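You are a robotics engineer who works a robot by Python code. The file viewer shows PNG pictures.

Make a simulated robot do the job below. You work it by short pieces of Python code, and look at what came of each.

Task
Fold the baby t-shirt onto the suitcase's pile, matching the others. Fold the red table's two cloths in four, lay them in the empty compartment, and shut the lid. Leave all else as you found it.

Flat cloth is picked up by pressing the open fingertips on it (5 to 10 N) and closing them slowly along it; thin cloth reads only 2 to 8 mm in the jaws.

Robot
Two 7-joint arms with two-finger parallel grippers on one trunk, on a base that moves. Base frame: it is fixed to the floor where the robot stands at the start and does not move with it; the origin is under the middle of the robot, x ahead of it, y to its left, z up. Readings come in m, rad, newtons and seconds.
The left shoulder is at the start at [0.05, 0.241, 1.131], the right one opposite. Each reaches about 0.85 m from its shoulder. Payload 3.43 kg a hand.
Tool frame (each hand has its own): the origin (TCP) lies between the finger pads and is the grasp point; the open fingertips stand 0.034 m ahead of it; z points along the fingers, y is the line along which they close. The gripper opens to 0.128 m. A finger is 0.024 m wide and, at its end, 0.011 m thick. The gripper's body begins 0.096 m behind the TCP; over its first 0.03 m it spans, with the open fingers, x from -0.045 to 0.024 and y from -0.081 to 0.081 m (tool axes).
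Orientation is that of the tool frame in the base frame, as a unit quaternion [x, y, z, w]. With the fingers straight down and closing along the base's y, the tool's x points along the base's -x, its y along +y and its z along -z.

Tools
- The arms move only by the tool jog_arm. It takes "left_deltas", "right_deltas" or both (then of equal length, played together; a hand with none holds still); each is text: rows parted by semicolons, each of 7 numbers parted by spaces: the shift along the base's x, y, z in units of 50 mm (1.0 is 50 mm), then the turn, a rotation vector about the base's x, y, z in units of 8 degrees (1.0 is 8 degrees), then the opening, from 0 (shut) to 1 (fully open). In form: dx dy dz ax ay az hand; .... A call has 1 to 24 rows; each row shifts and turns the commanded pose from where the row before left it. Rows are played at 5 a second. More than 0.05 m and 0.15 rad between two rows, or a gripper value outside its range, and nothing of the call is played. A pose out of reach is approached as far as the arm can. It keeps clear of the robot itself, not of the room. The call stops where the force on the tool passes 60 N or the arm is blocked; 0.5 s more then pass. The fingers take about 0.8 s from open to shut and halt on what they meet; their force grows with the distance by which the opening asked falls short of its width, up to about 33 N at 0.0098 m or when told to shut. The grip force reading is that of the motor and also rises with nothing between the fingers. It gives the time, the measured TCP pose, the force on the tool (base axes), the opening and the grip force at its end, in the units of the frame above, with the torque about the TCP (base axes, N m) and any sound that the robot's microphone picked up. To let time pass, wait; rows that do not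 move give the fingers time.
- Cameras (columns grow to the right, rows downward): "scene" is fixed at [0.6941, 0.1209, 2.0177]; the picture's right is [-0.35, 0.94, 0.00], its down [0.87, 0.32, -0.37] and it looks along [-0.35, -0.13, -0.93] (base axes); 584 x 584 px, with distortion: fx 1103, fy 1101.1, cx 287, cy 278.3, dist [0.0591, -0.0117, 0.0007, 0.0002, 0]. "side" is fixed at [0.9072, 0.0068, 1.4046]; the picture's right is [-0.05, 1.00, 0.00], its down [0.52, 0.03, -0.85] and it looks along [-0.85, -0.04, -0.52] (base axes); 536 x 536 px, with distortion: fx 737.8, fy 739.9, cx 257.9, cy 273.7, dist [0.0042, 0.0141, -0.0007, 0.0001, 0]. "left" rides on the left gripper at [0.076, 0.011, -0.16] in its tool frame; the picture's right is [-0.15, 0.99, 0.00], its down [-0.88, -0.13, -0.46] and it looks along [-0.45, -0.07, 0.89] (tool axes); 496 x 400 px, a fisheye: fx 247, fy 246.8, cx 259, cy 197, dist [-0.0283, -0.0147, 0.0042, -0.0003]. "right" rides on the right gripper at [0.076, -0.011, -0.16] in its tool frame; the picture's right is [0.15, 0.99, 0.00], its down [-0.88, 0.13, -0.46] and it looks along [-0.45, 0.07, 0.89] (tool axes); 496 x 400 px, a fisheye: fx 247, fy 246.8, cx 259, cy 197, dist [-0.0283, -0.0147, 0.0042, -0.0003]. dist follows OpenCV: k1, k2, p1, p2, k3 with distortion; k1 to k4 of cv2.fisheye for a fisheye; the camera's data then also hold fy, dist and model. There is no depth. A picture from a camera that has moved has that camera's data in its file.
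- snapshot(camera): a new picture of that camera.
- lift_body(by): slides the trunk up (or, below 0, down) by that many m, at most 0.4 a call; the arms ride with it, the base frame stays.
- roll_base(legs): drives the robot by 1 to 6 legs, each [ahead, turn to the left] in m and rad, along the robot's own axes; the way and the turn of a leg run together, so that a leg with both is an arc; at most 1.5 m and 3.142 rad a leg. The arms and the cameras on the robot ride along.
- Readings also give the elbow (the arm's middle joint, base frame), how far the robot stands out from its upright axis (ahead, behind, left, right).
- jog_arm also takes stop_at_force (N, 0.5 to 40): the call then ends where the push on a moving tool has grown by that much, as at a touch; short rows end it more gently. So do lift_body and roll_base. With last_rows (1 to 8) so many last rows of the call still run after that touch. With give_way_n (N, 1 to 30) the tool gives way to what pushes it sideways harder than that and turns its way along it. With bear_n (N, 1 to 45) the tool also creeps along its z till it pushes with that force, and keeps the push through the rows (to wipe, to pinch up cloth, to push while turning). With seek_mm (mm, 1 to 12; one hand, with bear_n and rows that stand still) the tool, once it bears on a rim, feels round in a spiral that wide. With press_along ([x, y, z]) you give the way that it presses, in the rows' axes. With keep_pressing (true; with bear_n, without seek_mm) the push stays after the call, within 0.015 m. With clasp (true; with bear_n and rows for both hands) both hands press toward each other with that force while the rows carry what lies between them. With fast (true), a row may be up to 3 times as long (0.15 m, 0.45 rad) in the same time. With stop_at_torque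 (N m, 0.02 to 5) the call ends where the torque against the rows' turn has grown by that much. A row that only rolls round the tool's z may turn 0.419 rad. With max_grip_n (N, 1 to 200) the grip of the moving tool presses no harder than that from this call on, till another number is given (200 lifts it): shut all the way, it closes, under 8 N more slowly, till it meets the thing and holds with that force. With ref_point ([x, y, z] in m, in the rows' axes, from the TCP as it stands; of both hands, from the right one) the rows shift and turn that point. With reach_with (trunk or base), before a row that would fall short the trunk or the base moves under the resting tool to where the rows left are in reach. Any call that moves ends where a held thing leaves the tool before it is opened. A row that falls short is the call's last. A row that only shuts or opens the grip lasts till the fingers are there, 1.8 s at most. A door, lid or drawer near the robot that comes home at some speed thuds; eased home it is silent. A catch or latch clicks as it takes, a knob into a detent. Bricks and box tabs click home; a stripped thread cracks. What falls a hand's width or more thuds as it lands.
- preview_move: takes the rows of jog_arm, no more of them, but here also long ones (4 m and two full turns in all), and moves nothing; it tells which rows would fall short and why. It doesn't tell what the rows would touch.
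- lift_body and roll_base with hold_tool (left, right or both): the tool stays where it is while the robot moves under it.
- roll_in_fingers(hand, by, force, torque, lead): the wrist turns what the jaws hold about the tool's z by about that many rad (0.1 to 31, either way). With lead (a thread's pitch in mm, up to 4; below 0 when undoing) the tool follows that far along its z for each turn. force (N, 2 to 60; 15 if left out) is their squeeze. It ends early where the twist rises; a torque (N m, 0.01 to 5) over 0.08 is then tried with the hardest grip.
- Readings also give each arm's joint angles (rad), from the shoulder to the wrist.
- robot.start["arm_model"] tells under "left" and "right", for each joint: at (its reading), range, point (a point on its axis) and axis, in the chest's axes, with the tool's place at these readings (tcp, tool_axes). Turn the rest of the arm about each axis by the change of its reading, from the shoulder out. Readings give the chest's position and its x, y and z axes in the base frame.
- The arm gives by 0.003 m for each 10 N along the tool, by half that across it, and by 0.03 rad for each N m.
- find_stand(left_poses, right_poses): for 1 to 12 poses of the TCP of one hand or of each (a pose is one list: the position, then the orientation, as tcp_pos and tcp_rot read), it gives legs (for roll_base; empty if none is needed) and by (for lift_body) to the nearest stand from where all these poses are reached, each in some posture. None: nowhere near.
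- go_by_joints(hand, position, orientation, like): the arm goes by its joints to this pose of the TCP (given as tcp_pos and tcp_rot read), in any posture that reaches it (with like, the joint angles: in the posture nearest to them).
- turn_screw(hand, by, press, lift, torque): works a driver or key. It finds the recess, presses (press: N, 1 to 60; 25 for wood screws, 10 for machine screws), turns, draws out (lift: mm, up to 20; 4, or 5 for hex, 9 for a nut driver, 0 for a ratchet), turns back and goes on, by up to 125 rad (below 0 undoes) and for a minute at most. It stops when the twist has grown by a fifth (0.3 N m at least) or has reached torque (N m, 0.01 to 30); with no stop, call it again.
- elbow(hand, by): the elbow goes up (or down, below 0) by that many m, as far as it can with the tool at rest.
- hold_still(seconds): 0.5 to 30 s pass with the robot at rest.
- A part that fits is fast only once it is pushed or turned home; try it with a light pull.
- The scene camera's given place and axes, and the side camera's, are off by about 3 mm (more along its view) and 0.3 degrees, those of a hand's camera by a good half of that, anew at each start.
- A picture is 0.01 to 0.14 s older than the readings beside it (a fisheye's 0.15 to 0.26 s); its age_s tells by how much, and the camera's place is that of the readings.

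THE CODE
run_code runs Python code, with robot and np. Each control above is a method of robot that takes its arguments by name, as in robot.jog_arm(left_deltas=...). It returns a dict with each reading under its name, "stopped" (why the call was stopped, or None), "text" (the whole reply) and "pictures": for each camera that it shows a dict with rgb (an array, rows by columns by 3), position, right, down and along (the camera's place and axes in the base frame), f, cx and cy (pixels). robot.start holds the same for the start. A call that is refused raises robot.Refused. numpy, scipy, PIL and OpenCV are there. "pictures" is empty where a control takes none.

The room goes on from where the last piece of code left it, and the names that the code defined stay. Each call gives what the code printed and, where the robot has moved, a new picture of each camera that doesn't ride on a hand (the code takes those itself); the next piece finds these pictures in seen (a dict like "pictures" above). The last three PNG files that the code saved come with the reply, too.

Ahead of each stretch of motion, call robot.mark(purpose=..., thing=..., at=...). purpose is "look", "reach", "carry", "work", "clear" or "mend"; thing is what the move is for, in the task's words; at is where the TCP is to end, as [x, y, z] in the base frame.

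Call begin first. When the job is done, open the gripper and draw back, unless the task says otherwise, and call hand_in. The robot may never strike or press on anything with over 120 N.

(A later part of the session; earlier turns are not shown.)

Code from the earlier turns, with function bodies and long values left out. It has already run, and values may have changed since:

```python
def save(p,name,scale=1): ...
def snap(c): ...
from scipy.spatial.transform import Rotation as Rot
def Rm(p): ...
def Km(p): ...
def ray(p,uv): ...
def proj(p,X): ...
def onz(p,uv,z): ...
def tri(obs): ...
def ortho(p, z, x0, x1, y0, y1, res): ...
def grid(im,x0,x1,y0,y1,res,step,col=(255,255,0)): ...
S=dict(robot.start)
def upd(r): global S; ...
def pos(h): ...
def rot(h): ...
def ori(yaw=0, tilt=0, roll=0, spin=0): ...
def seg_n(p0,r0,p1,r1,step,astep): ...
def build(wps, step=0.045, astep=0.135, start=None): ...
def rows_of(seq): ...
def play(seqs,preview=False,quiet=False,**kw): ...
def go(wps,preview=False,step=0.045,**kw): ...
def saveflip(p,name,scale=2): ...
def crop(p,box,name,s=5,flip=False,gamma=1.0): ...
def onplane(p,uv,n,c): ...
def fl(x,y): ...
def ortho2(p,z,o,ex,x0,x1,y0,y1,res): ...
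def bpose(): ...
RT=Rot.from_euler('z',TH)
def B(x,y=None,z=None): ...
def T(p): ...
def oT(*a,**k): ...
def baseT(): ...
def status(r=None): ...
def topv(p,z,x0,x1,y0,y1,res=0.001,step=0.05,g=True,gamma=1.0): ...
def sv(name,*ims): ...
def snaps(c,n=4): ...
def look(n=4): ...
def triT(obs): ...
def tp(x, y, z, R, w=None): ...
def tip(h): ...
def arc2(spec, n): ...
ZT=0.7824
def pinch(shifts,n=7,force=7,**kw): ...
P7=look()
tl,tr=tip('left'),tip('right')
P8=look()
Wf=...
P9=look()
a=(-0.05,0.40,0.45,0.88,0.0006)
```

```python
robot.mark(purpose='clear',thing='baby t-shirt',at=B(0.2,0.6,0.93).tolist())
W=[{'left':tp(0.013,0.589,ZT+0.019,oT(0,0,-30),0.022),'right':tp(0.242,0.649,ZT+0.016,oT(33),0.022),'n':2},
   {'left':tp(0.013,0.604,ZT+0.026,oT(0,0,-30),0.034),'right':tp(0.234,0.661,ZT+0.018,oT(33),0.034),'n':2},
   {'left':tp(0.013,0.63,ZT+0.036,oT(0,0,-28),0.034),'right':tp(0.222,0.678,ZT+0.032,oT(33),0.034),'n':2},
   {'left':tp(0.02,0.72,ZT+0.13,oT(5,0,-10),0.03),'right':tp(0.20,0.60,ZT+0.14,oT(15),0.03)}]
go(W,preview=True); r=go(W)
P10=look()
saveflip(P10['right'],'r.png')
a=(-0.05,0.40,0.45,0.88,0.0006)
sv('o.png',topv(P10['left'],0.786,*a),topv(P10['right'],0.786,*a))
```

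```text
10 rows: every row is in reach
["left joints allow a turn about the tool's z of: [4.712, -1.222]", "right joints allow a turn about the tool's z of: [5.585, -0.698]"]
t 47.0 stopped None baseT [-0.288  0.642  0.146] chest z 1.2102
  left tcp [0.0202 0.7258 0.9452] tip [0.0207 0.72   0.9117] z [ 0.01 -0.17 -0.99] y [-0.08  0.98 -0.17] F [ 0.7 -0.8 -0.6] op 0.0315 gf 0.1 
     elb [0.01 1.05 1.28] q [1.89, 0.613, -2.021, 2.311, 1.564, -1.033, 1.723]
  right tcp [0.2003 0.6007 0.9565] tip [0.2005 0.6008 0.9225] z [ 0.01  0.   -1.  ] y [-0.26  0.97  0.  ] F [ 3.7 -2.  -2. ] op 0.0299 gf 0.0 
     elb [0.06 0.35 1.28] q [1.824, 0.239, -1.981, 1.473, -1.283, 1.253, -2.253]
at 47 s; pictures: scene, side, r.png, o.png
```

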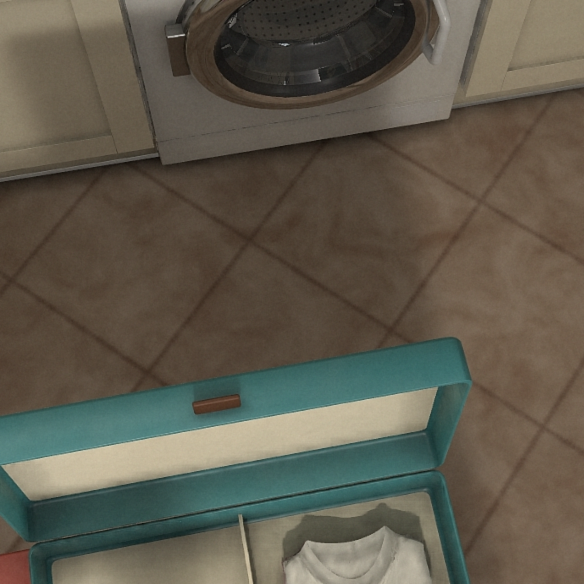

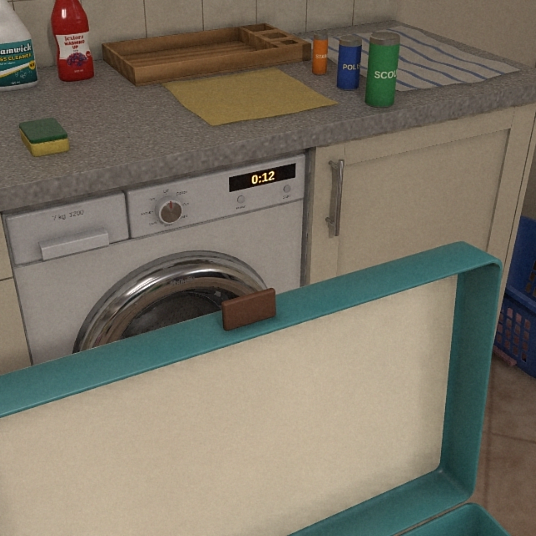

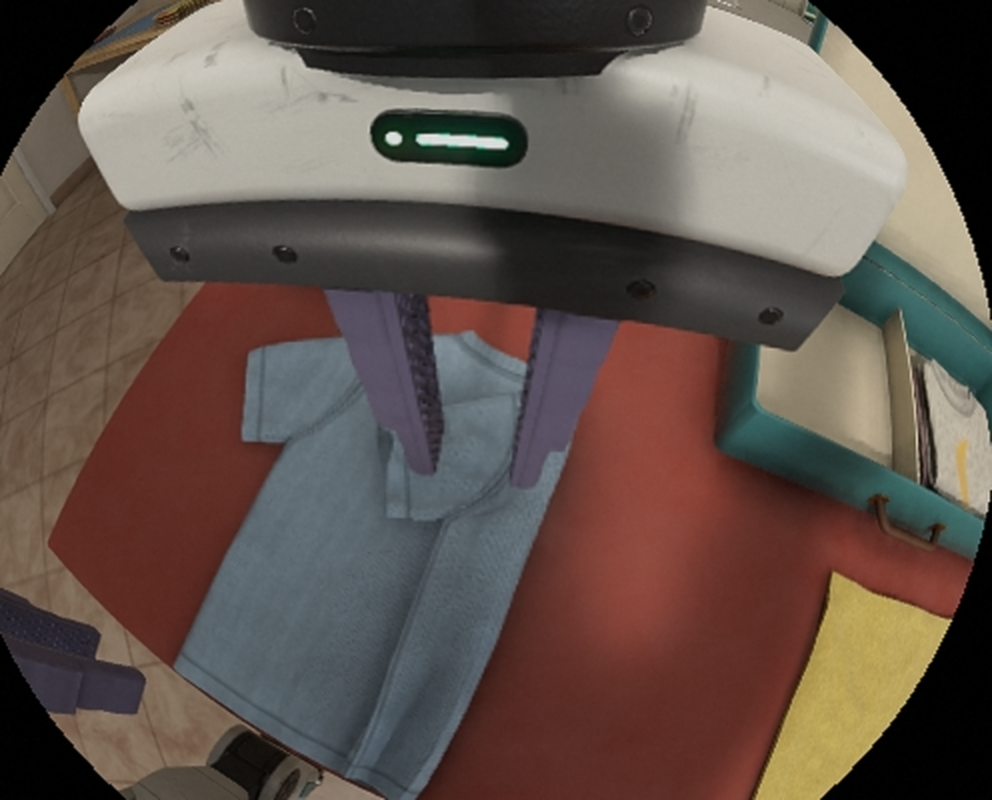

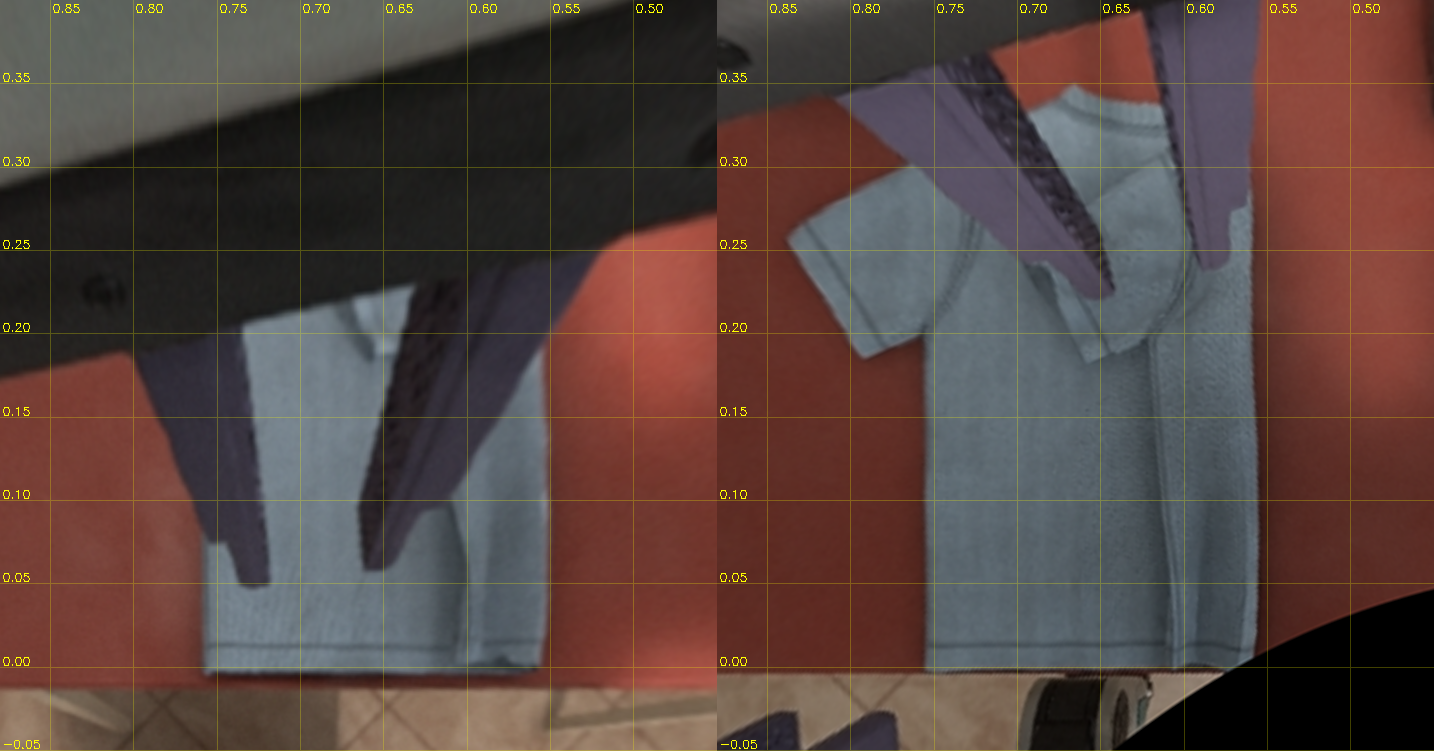

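```python
Whover=[{'left':tp(0.11,0.84,0.90,oT(20),0.03),'right':tp(0.08,0.59,0.90,oT(5),0.03)},
        {'left':tp(0.21,0.82,0.86,oT(33),0.03),'right':tp(0.02,0.68,0.86,oT(0),0.03)},
        {'left':tp(0.2333,0.8005,0.81,oT(33),0.03),'right':tp(0.012,0.7385,0.81,oT(0),0.03)}]
Wf=arc2({'right':((0.012,0.7275),(0.012,0.668),ZT,ZT+0.016,0.018,oT(0),oT(0,0,30)),
         'left':((0.24,0.79),(0.24,0.624),ZT,ZT+0.02,0.058,oT(33),oT(-33))},10)
r=go(Whover+[{'left':tp(0.24,0.79,ZT,oT(33),0),'right':tp(0.012,0.7275,ZT,oT(0),0)}]+Wf,preview=True)
if 'every row' in r['text']:
    robot.mark(purpose='reach',thing='baby t-shirt',at=B(0.2333,0.8005,0.816).tolist())
    r=go(Whover)
    P11=look()
    sv('o.png',topv(P11['left'],0.785,0.14,0.34,0.62,0.90,0.0004,0.02),topv(P11['right'],0.785,-0.06,0.14,0.52,0.80,0.0004,0.02))
```

```text
20 rows: every row is in reach
["left joints allow a turn about the tool's z of: [4.363, -1.571]", "right joints allow a turn about the tool's z of: [3.491, -1.571]"]
t 49.9 stopped None baseT [-0.288  0.642  0.146] chest z 1.2106
  left tcp [0.2331 0.8019 0.8446] tip [0.2333 0.8018 0.8106] z [ 0. -0. -1.] y [-0.55  0.84 -0.  ] F [ 1.1 -0.7 -1.7] op 0.0315 gf 0.0 
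     elb [0.05 1.   1.22] q [1.63, 0.429, -2.103, 1.382, 1.731, -1.082, 1.475]
  right tcp [0.0119 0.738  0.8442] tip [0.0118 0.738  0.8102] z [-0.  0. -1.] y [-0.  1.  0.] F [ 0.8 -0.  -1.1] op 0.0299 gf 0.1 
     elb [0.06 0.48 1.23] q [1.672, -0.208, -2.075, 1.669, -1.51, 1.038, -1.304]
at 50 s; pictures: scene, side, o.png
```

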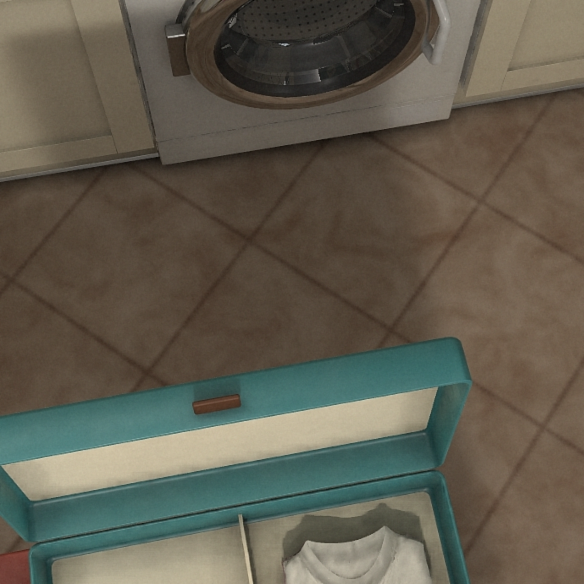

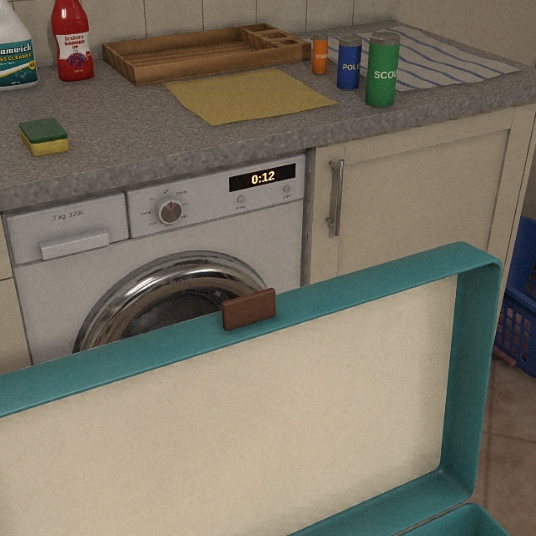

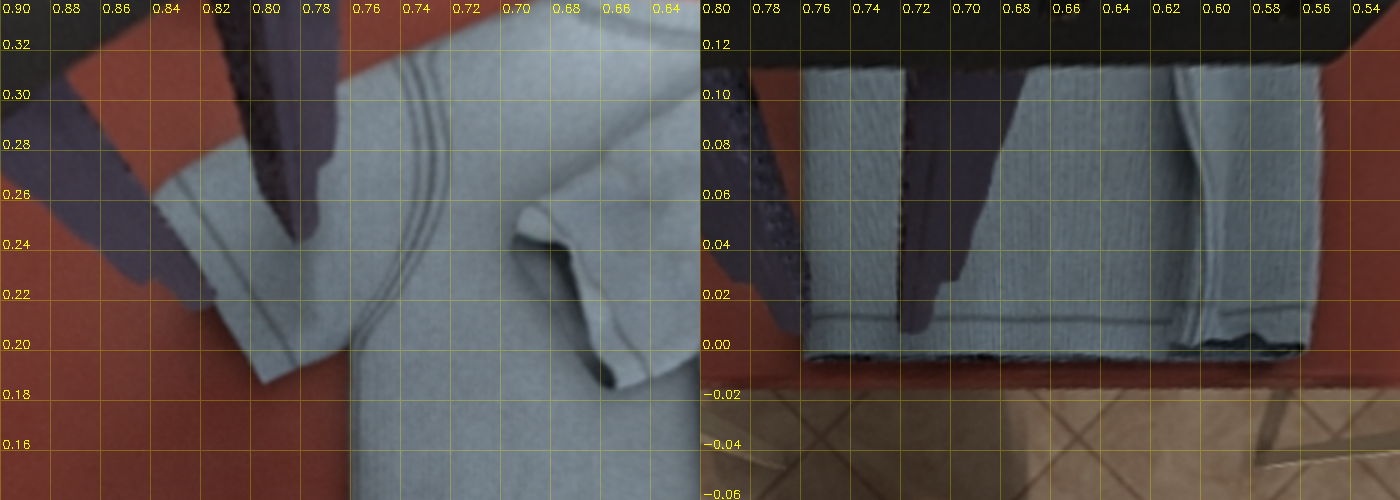

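```python
def press_pinch(shifts,n=7,force=7,pre=4,**kw):
    w0={h:(None,None,None) for h in shifts}; w0['n']=pre
    w={h:(pos(h)+RT.apply([s[0],s[1],0]),None,0.0) for h,s in shifts.items()}; w['n']=n
    w2={h:(None,None,0.0) for h in shifts}; w2['n']=3
    return go([w0,w,w2],bear_n=force,**kw)
go([{'left':tp(0.2333,0.8015,0.787,oT(33)),'right':tp(0.011,0.739,0.787,oT(0)),'n':2}],quiet=True)
r=press_pinch({'left':(0.54*0.013,-0.84*0.013),'right':(0,-0.013)})
P12=look()
sv('c.png',*[np.array(crop(P12[c],(170,110,350,250),None,5,flip=True,gamma=0.8)) for c in('left','right')])
```

```text
["left joints allow a turn about the tool's z of: [4.363, -1.571]", "right joints allow a turn about the tool's z of: [4.363, -1.571]"]
["left joints allow a turn about the tool's z of: [4.363, -1.571]", "right joints allow a turn about the tool's z of: [4.887, -1.571]"]
t 53.7 stopped None baseT [-0.288  0.642  0.146] chest z 1.2094
  left tcp [0.2403 0.7907 0.8164] tip [0.2404 0.7908 0.7824] z [ 0.  0. -1.] y [-0.55  0.84  0.  ] F [-0.2  3.   6.8] op 0.0047 gf 8.5 
     elb [0.06 0.98 1.2 ] q [1.555, 0.367, -2.093, 1.281, 1.714, -1.065, 1.452]
  right tcp [0.0106 0.7278 0.8165] tip [0.0108 0.7279 0.7825] z [ 0.  0. -1.] y [0. 1. 0.] F [ 2.3 -0.6  6.6] op 0.0057 gf 3.7 
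     elb [0.07 0.47 1.21] q [1.592, -0.182, -2.103, 1.67, -1.611, 1.035, -1.274]
at 54 s; pictures: scene, side, c.png
```

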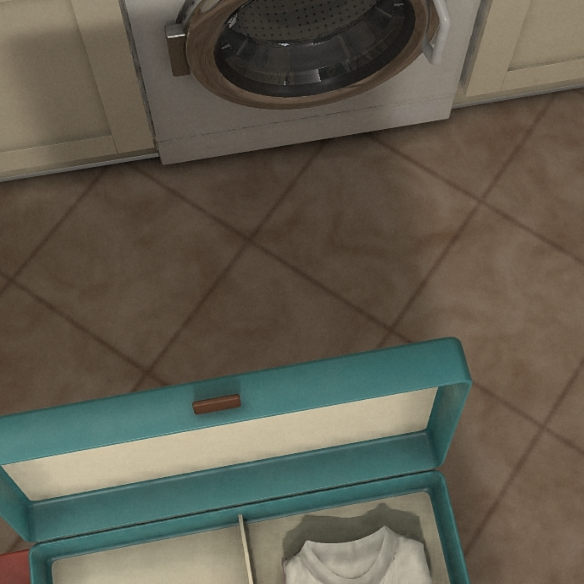

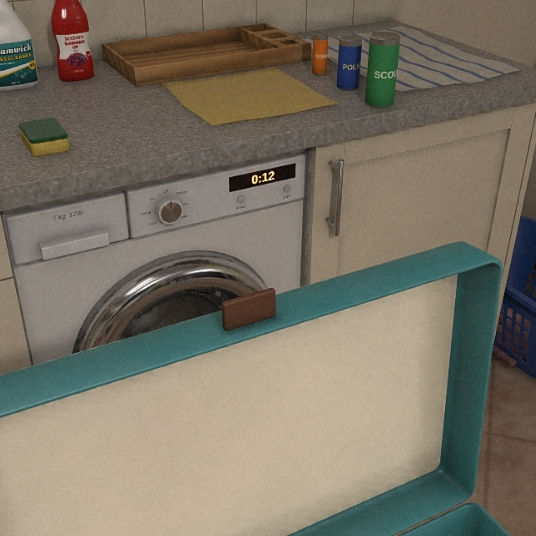

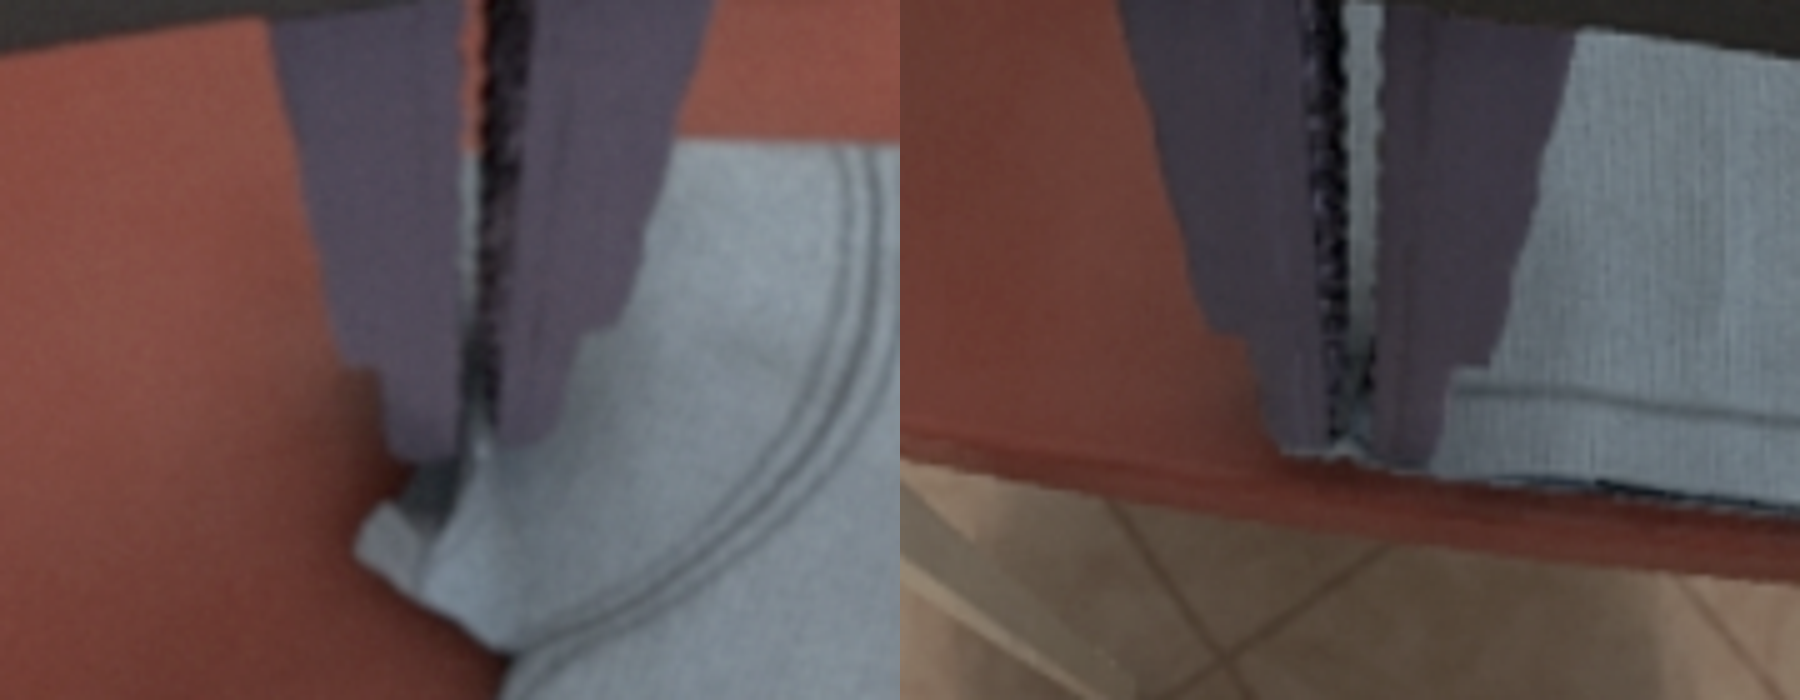

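```python
tl,tr=tip('left'),tip('right')
Wf=arc2({'right':(tr[:2],(0.011,0.669),ZT+0.002,ZT+0.018,0.017,oT(0),oT(0,0,30)),
         'left':(tl[:2],(0.24,0.628),ZT+0.002,ZT+0.024,0.056,oT(33),oT(-33))},12)
robot.mark(purpose='work',thing='baby t-shirt',at=B(0.24,0.628,0.838).tolist())
r=go(Wf)
P13=look()
saveflip(P13['left'],'l.png');saveflip(P13['right'],'r.png')
a=(-0.05,0.40,0.45,0.88,0.0006)
sv('o.png',topv(P13['left'],0.788,*a),topv(P13['right'],0.788,*a))
```

```text
["left joints allow a turn about the tool's z of: [3.316, -2.618]", "right joints allow a turn about the tool's z of: [5.411, -2.618]"]
t 56.6 stopped None baseT [-0.288  0.642  0.146] chest z 1.2105
  left tcp [0.2409 0.6275 0.8361] tip [0.2407 0.6277 0.8021] z [-0.01  0.01 -1.  ] y [0.55 0.84 0.  ] F [ 0.7 -0.2 -0.3] op 0.0044 gf 7.3 
     elb [0.07 0.85 1.18] q [1.487, -0.059, -1.972, 0.935, 1.745, -1.211, 0.394]
  right tcp [0.0114 0.6506 0.8266] tip [0.0114 0.6674 0.797 ] z [-0.    0.49 -0.87] y [-0.    0.87  0.49] F [ 1.7 -1.5 -2.1] op 0.0035 gf 33.3 
     elb [0.05 0.28 1.19] q [1.529, 0.457, -2.199, 2.119, -2.178, 0.555, -1.21]
at 57 s; pictures: scene, side, l.png, r.png, o.png
```

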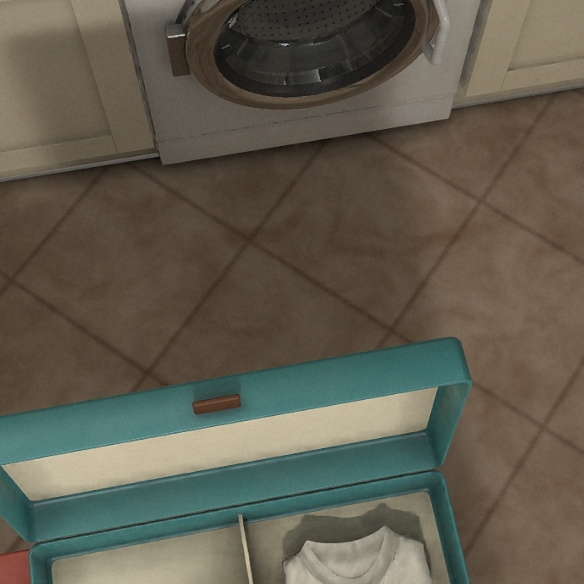

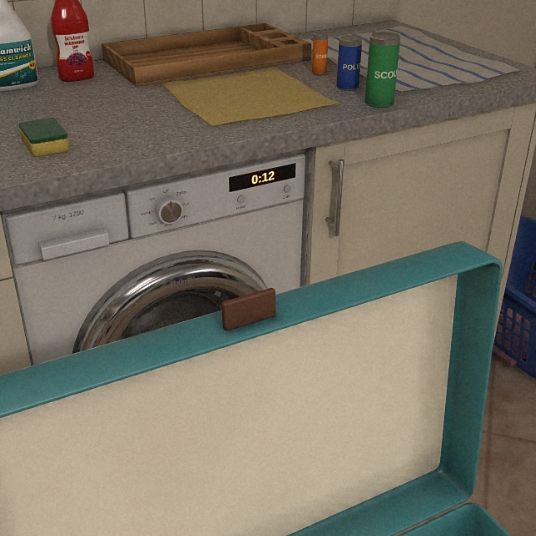

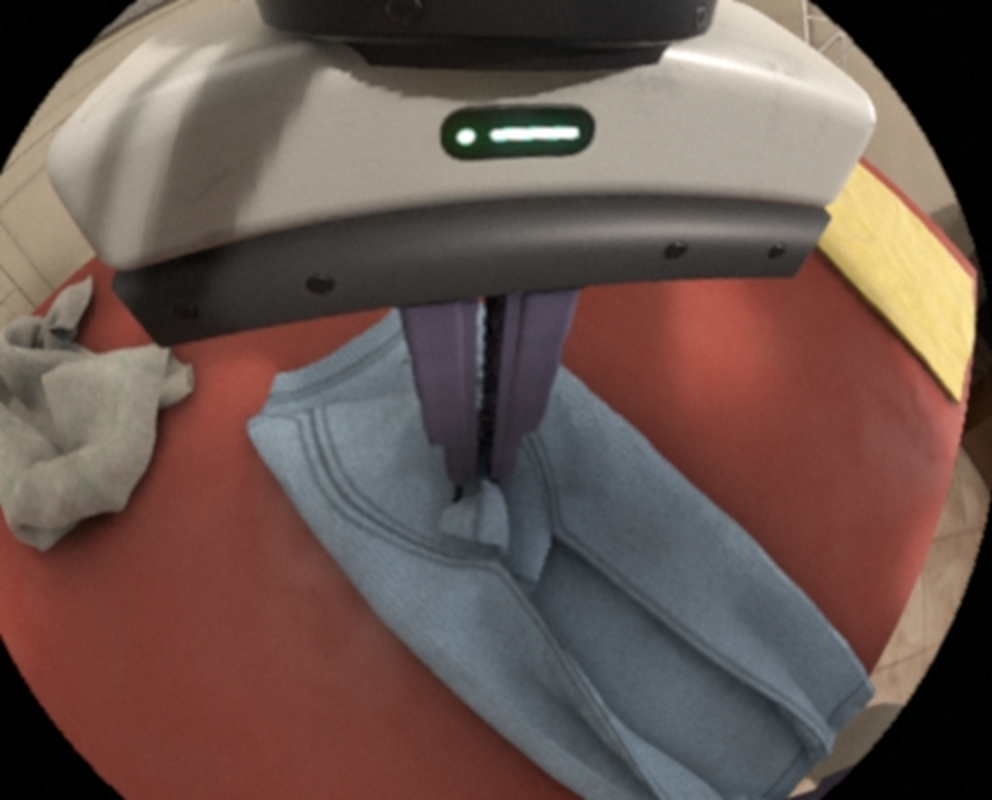

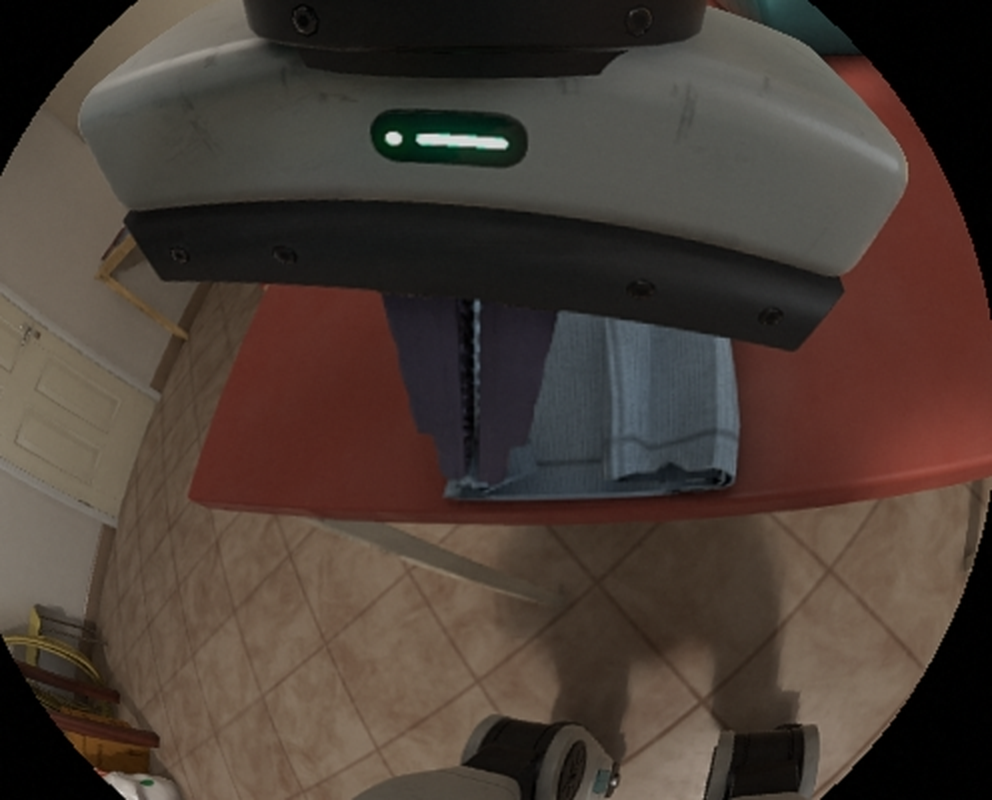

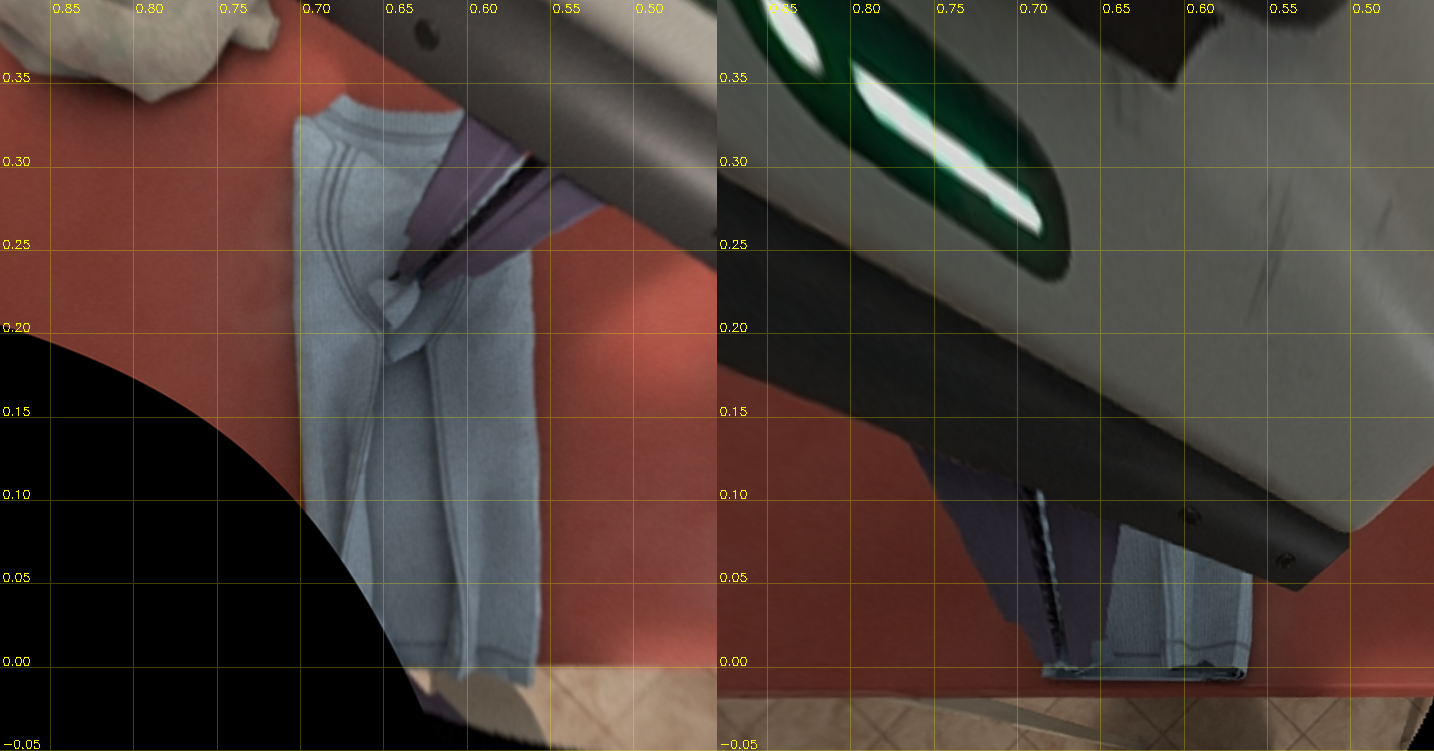

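```python
robot.mark(purpose='clear',thing='baby t-shirt',at=B(0.2,0.68,0.93).tolist())
W=[{'right':tp(0.011,0.665,ZT+0.019,oT(0,0,30),0.022),'left':tp(0.24,0.626,ZT+0.021,oT(-33),0.022),'n':2},
   {'right':tp(0.011,0.650,ZT+0.026,oT(0,0,30),0.034),'left':tp(0.232,0.614,ZT+0.023,oT(-33),0.034),'n':2},
   {'right':tp(0.011,0.624,ZT+0.036,oT(0,0,28),0.034),'left':tp(0.22,0.597,ZT+0.037,oT(-33),0.034),'n':2},
   {'right':tp(0.015,0.55,ZT+0.09,oT(30,0,12),0.034),'left':tp(0.19,0.68,ZT+0.12,oT(-50),0.034)}]
r=go(W,preview=True)
if 'every row' in r['text']: r=go(W)
P14=look()
saveflip(P14['left'],'l.png')
a=(-0.05,0.40,0.45,0.88,0.0006)
sv('o.png',topv(P14['left'],0.788,*a),topv(P14['right'],0.788,*a))
for t in (0,5,10,15):
    print(t); go([{'left':tp(0.02,0.75,0.86,oT(-90,t)),'right':tp(0.02,0.52,0.86,oT(90,t))},{'left':tp(0.02,0.68,0.79,oT(-90,t)),'right':tp(0.02,0.578,0.79,oT(90,t))}],preview=True)
```

```text
11 rows: every row is in reach
["left joints allow a turn about the tool's z of: [3.316, -2.967]", "right joints allow a turn about the tool's z of: [5.236, -0.698]"]
t 59.3 stopped None baseT [-0.288  0.642  0.146] chest z 1.2103
  left tcp [0.1892 0.6797 0.9367] tip [0.1893 0.6795 0.9027] z [ 0.   -0.01 -1.  ] y [ 0.77  0.64 -0.  ] F [ 0.7  0.8 -0.6] op 0.0344 gf 0.1 
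     elb [0.06 0.94 1.25] q [1.733, 0.25, -1.909, 1.501, 1.752, -1.281, 0.314]
  right tcp [0.0191 0.5435 0.9053] tip [0.0154 0.5497 0.8721] z [-0.11  0.18 -0.98] y [-0.49  0.85  0.21] F [ 4.  -1.3 -2. ] op 0.0338 gf 0.0 
     elb [0.02 0.24 1.28] q [1.866, 0.614, -2.169, 2.222, -1.491, 0.913, -2.187]
0
11 rows: every row is in reach
5
11 rows: every row is in reach
10
11 rows: every row is in reach
15
11 rows: right hand would fall short: row 8 (row 8: joint 3, 7 at its end (1 is at the shoulder); short by 0.004 m and 0.07 rad; another posture of the arm reaches the last pose; with reach_with the robot looks for a place from which the rows are in reach)
at 59 s; pictures: scene, side, l.png, o.png
```

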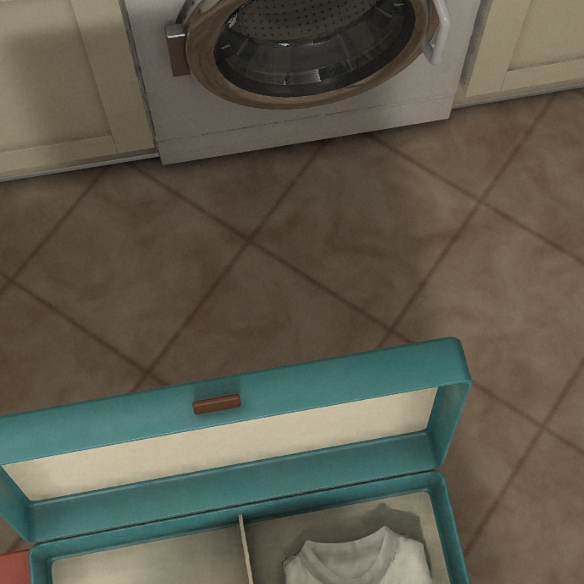

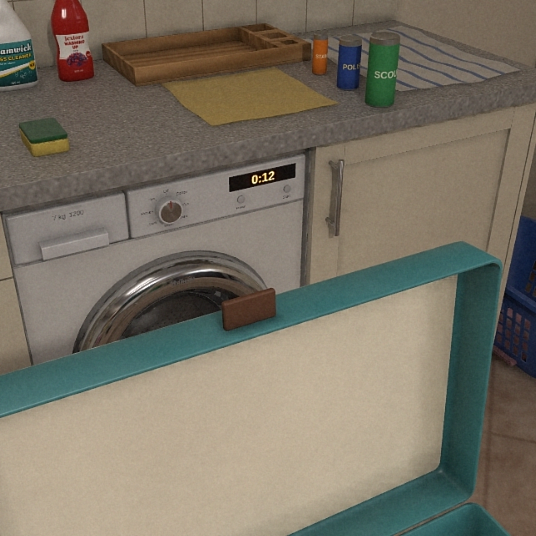

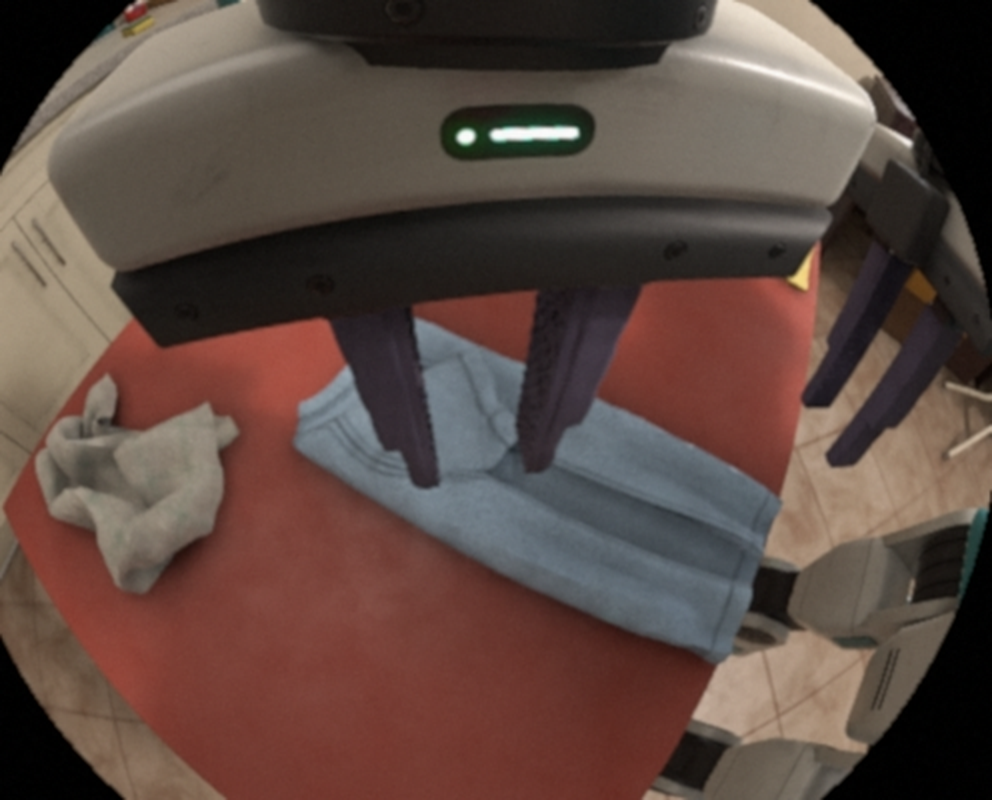

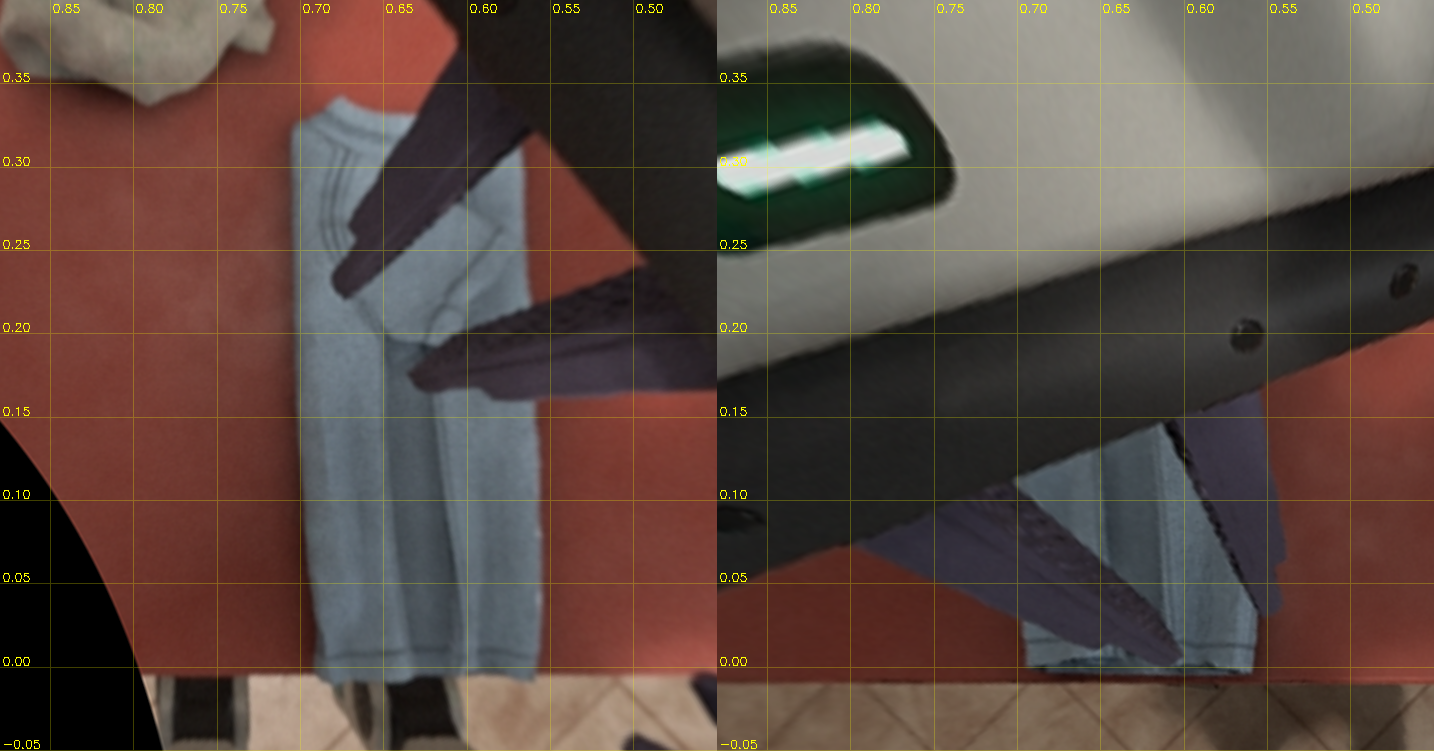

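```python
RL,RR=oT(-90,5),oT(90,5)
Whover=[{'left':tp(0.06,0.73,0.87,oT(-80,5),0.034),'right':tp(0.017,0.55,0.85,oT(75,5),0.034)},
        {'left':tp(0.019,0.677,0.815,RL,0.034),'right':tp(0.019,0.576,0.815,RR,0.034)}]
Wf=arc2({'left':((0.031,0.677),(0.307,0.681),ZT,ZT+0.025,0.10,RL,RL),
         'right':((0.031,0.576),(0.307,0.581),ZT,ZT+0.025,0.10,RR,RR)},12)
r=go(Whover+[{'left':tp(0.031,0.677,ZT,RL,0),'right':tp(0.031,0.576,ZT,RR,0)}]+Wf,preview=True)
go(Whover+[{'left':tp(0.031,0.657,ZT,RL,0),'right':tp(0.031,0.596,ZT,RR,0)}],preview=True);
```

```text
21 rows: right hand would fall short: row 11, 12, 13, 14, 15, 16, 17, 18, 19, 20, 21 (row 11: joint 7 at its end (1 is at the shoulder); short by 0.014 m and 0.0 rad; another posture of the arm reaches the last pose; with reach_with the robot looks for a place from which the rows are in reach)
9 rows: every row is in reach
at 59 s; pictures: scene, side
```

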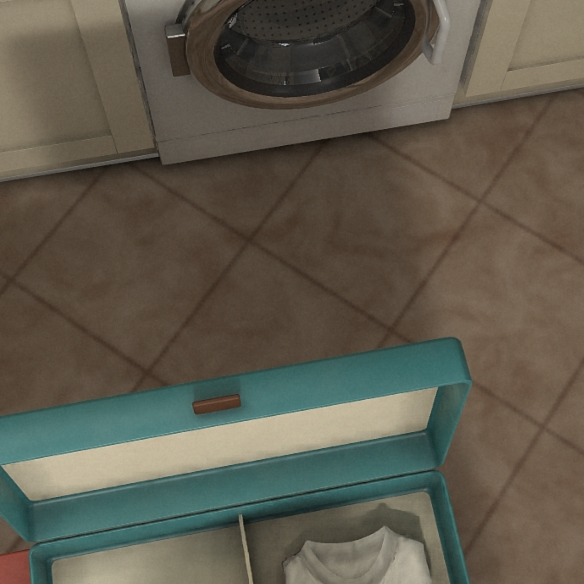

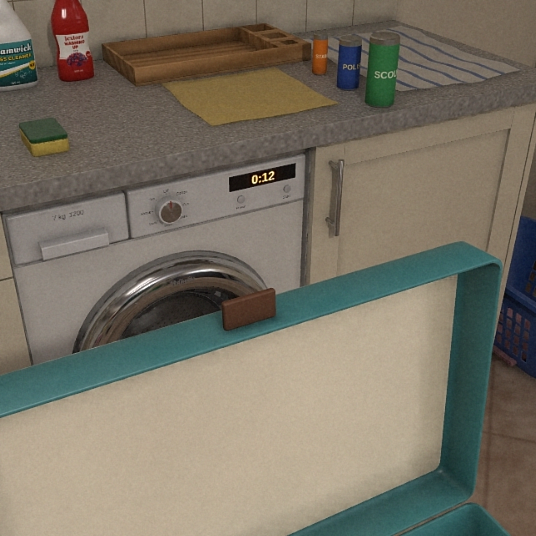

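```python
from scipy.optimize import least_squares
AM=robot.start['arm_model']
def fk(h,q,chest=None):
    m=AM[h]; R=Rot.identity(); t=np.zeros(3); pts=[]
    for i in range(7):
        p=np.array(m['point'][i]); a=np.array(m['axis'][i]); a=a/np.linalg.norm(a)
        pts.append(R.apply(p)+t)
        Ri=Rot.from_rotvec(a*(q[i]-m['at'][i])); t=R.apply(p-Ri.apply(p))+t; R=R*Ri
    tcp=R.apply(m['tcp'])+t; Rt=R*Rot.from_matrix(np.array(m['tool_axes']).T)
    if chest is None: cp,cR=np.array(S['chest position']),Rot.from_matrix(np.array(S['chest axes']).T)
    else: cp,cR=chest
    return cR.apply(tcp)+cp,cR*Rt,cR.apply(np.array(pts))+cp
def chestT(x,y,hd,z): return (B(x,y,z),RT*Rot.from_euler('z',hd,degrees=True))
def ik(h,p,R,q0,chest=None,wq=0.003):
    lo,hi=np.array(AM[h]['range']).T; q0=np.clip(np.array(q0,float),lo+1e-3,hi-1e-3)
    def f(q):
        a,b,_=fk(h,q,chest); return np.r_[a-p,0.25*(b*R.inv()).as_rotvec(),wq*(q-q0)]
    s=least_squares(f,q0,bounds=(lo,hi)); return s.x,np.linalg.norm(s.fun[:3]),np.linalg.norm(s.fun[3:6])/0.25
def spheres(h,q,chest=None):
    p,R,pts=fk(h,q,chest); L=[]
    for s in np.linspace(0.3,1,6): L.append((*(pts[1]+(pts[3]-pts[1])*s),0.055))
    for s in np.linspace(0,1,8): L.append((*(pts[3]+(pts[5]-pts[3])*s),0.048))
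    for v,r in [((0,0,-0.236),0.058),((0,0,-0.18),0.047),((0.078,0,-0.17),0.028),((-0.025,0,-0.115),0.023)]+[((0,y,-0.125),0.032) for y in(-0.06,-0.03,0,0.03,0.06)]+[((0,0,z),0.018) for z in(-0.07,-0.04,-0.01,0.018)]:
        L.append((*(p+R.apply(v)),r))
    return np.array(L)
def clear2(ql,qr,chest=None):
    a,b=spheres('left',ql,chest),spheres('right',qr,chest)
    d=np.linalg.norm(a[:,None,:3]-b[None,:,:3],axis=2)-a[:,None,3]-b[None,:,3]
    return round(float(d.min()),3),tuple(int(i) for i in np.unravel_index(d.argmin(),d.shape))
def Q(h): return np.array(S[h+'_joint angles'])
for h in('left','right'):
    p,R,_=fk(h,Q(h)); print(h,(p-pos(h)).round(4),(R*rot(h).inv()).magnitude())
q0=Q('right'); ql=Q('left')
for tgt in [tp(0.017,0.54,0.87,oT(90,4)),tp(0.017,0.50,0.87,oT(90,4))]:
    q1,e1,e2=ik('right',tgt[0],tgt[1],q0+np.array([0,0,0,0,np.pi,-2*q0[5],np.pi-1.0])); print(q1.round(2),e1,e2)
    for s in np.linspace(0,1,9):
        q=q0+(q1-q0)*s; p,R,pts=fk('right',q); print(T(p+R.apply([0,0,0.034])).round(3),clear2(ql,q))
```

```text
left [-0.0004 -0.0002  0.0004] 0.0028655066239445027
right [ 0.0007 -0.0001  0.0002] 0.0021224292242707976
[ 1.9   0.52 -2.19  2.29  1.49 -0.98  0.14] 1.4209839369379932e-05 9.71335907949125e-05
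[0.015 0.55  0.872] (0.09, (18, 15))
[-0.043  0.621  0.908] (0.072, (18, 22))
[-0.056  0.686  0.958] (0.044, (18, 22))
[-0.027  0.732  0.997] (0.018, (18, 22))
[0.026 0.749 1.008] (0.016, (18, 22))
[0.076 0.732 0.986] (0.037, (18, 23))
[0.098 0.684 0.94 ] (0.015, (18, 18))
[0.079 0.616 0.894] (0.012, (18, 18))
[0.017 0.54  0.87 ] (0.071, (18, 18))
[ 1.94  0.67 -2.25  2.34  1.47 -0.99  0.04] 1.2218023759999707e-05 8.206567368615911e-05
[0.015 0.55  0.872] (0.09, (18, 15))
[-0.041  0.617  0.908] (0.073, (18, 22))
[-0.051  0.678  0.958] (0.045, (18, 22))
[-0.018  0.718  0.997] (0.021, (18, 22))
[0.038 0.728 1.008] (0.027, (18, 22))
[0.09  0.702 0.985] (0.028, (18, 24))
[0.111 0.647 0.94 ] (0.024, (18, 18))
[0.086 0.574 0.893] (0.042, (18, 18))
[0.017 0.5   0.87 ] (0.106, (18, 18))
at 59 s; pictures: none, as the robot has not moved
```

```python
RL,RR=oT(-90,4),oT(90,4)
tl_=tp(0.07,0.87,0.88,RL,0.034)
ql2,_,_=ik('left',tl_[0],tl_[1],Q('left'))
tgt=tp(0.019,0.53,0.87,RR)
q1,e1,e2=ik('right',tgt[0],tgt[1],q0+np.array([0,0,0,0,np.pi,-2*q0[5],np.pi-1.0]))
cl=[clear2(ql2,q0+(q1-q0)*s)[0] for s in np.linspace(0,1,11)]; print(cl)
if min(cl)>0.03:
    robot.mark(purpose='reach',thing='baby t-shirt',at=B(0.019,0.576,0.816).tolist())
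    go([{'left':tl_}],quiet=True)
    r=upd(robot.go_by_joints(hand='right',position=tgt[0].tolist(),orientation=tgt[1].as_quat().tolist(),like=q1.tolist())); status()
    Whover=[{'left':tp(0.019,0.679,0.82,RL,0.034),'right':tp(0.019,0.575,0.82,RR,0.034)}]
    Wf=arc2({'left':((0.031,0.679),(0.307,0.682),ZT,ZT+0.025,0.10,RL,RL),
             'right':((0.031,0.575),(0.307,0.58),ZT,ZT+0.025,0.10,RR,RR)},12)
    r=go(Whover+[{'left':tp(0.031,0.679,ZT,RL,0),'right':tp(0.031,0.575,ZT,RR,0)}]+Wf,preview=True)
    P15=look()
    a=(-0.05,0.40,0.45,0.88,0.0006)
    sv('o.png',topv(P15['left'],0.788,*a),topv(P15['right'],0.788,*a))
```

```text
[0.236, 0.21, 0.194, 0.152, 0.114, 0.092, 0.1, 0.14, 0.196, 0.238, 0.265]
["left joints allow a turn about the tool's z of: [2.443, -3.316]"]
t 65.4 stopped None baseT [-0.288  0.642  0.146] chest z 1.2086
  left tcp [0.0698 0.8719 0.9139] tip [0.0698 0.8698 0.88  ] z [ 0.   -0.06 -1.  ] y [1. 0. 0.] F [0.7 0.3 0.2] op 0.0344 gf 0.0 
     elb [-0.07  1.14  1.24] q [1.813, 1.021, -2.07, 2.192, 1.532, -1.204, -0.433]
  right tcp [0.0189 0.5272 0.9042] tip [0.0189 0.5296 0.8703] z [ 0.    0.07 -1.  ] y [-1. -0. -0.] F [ 3.5 -0.2 -2.7] op 0.0338 gf 0.0 
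     elb [0.02 0.25 1.28] q [1.892, 0.578, -2.175, 2.299, 1.487, -1.009, 0.099]
18 rows: every row is in reach
at 65 s; pictures: scene, side, o.png
```

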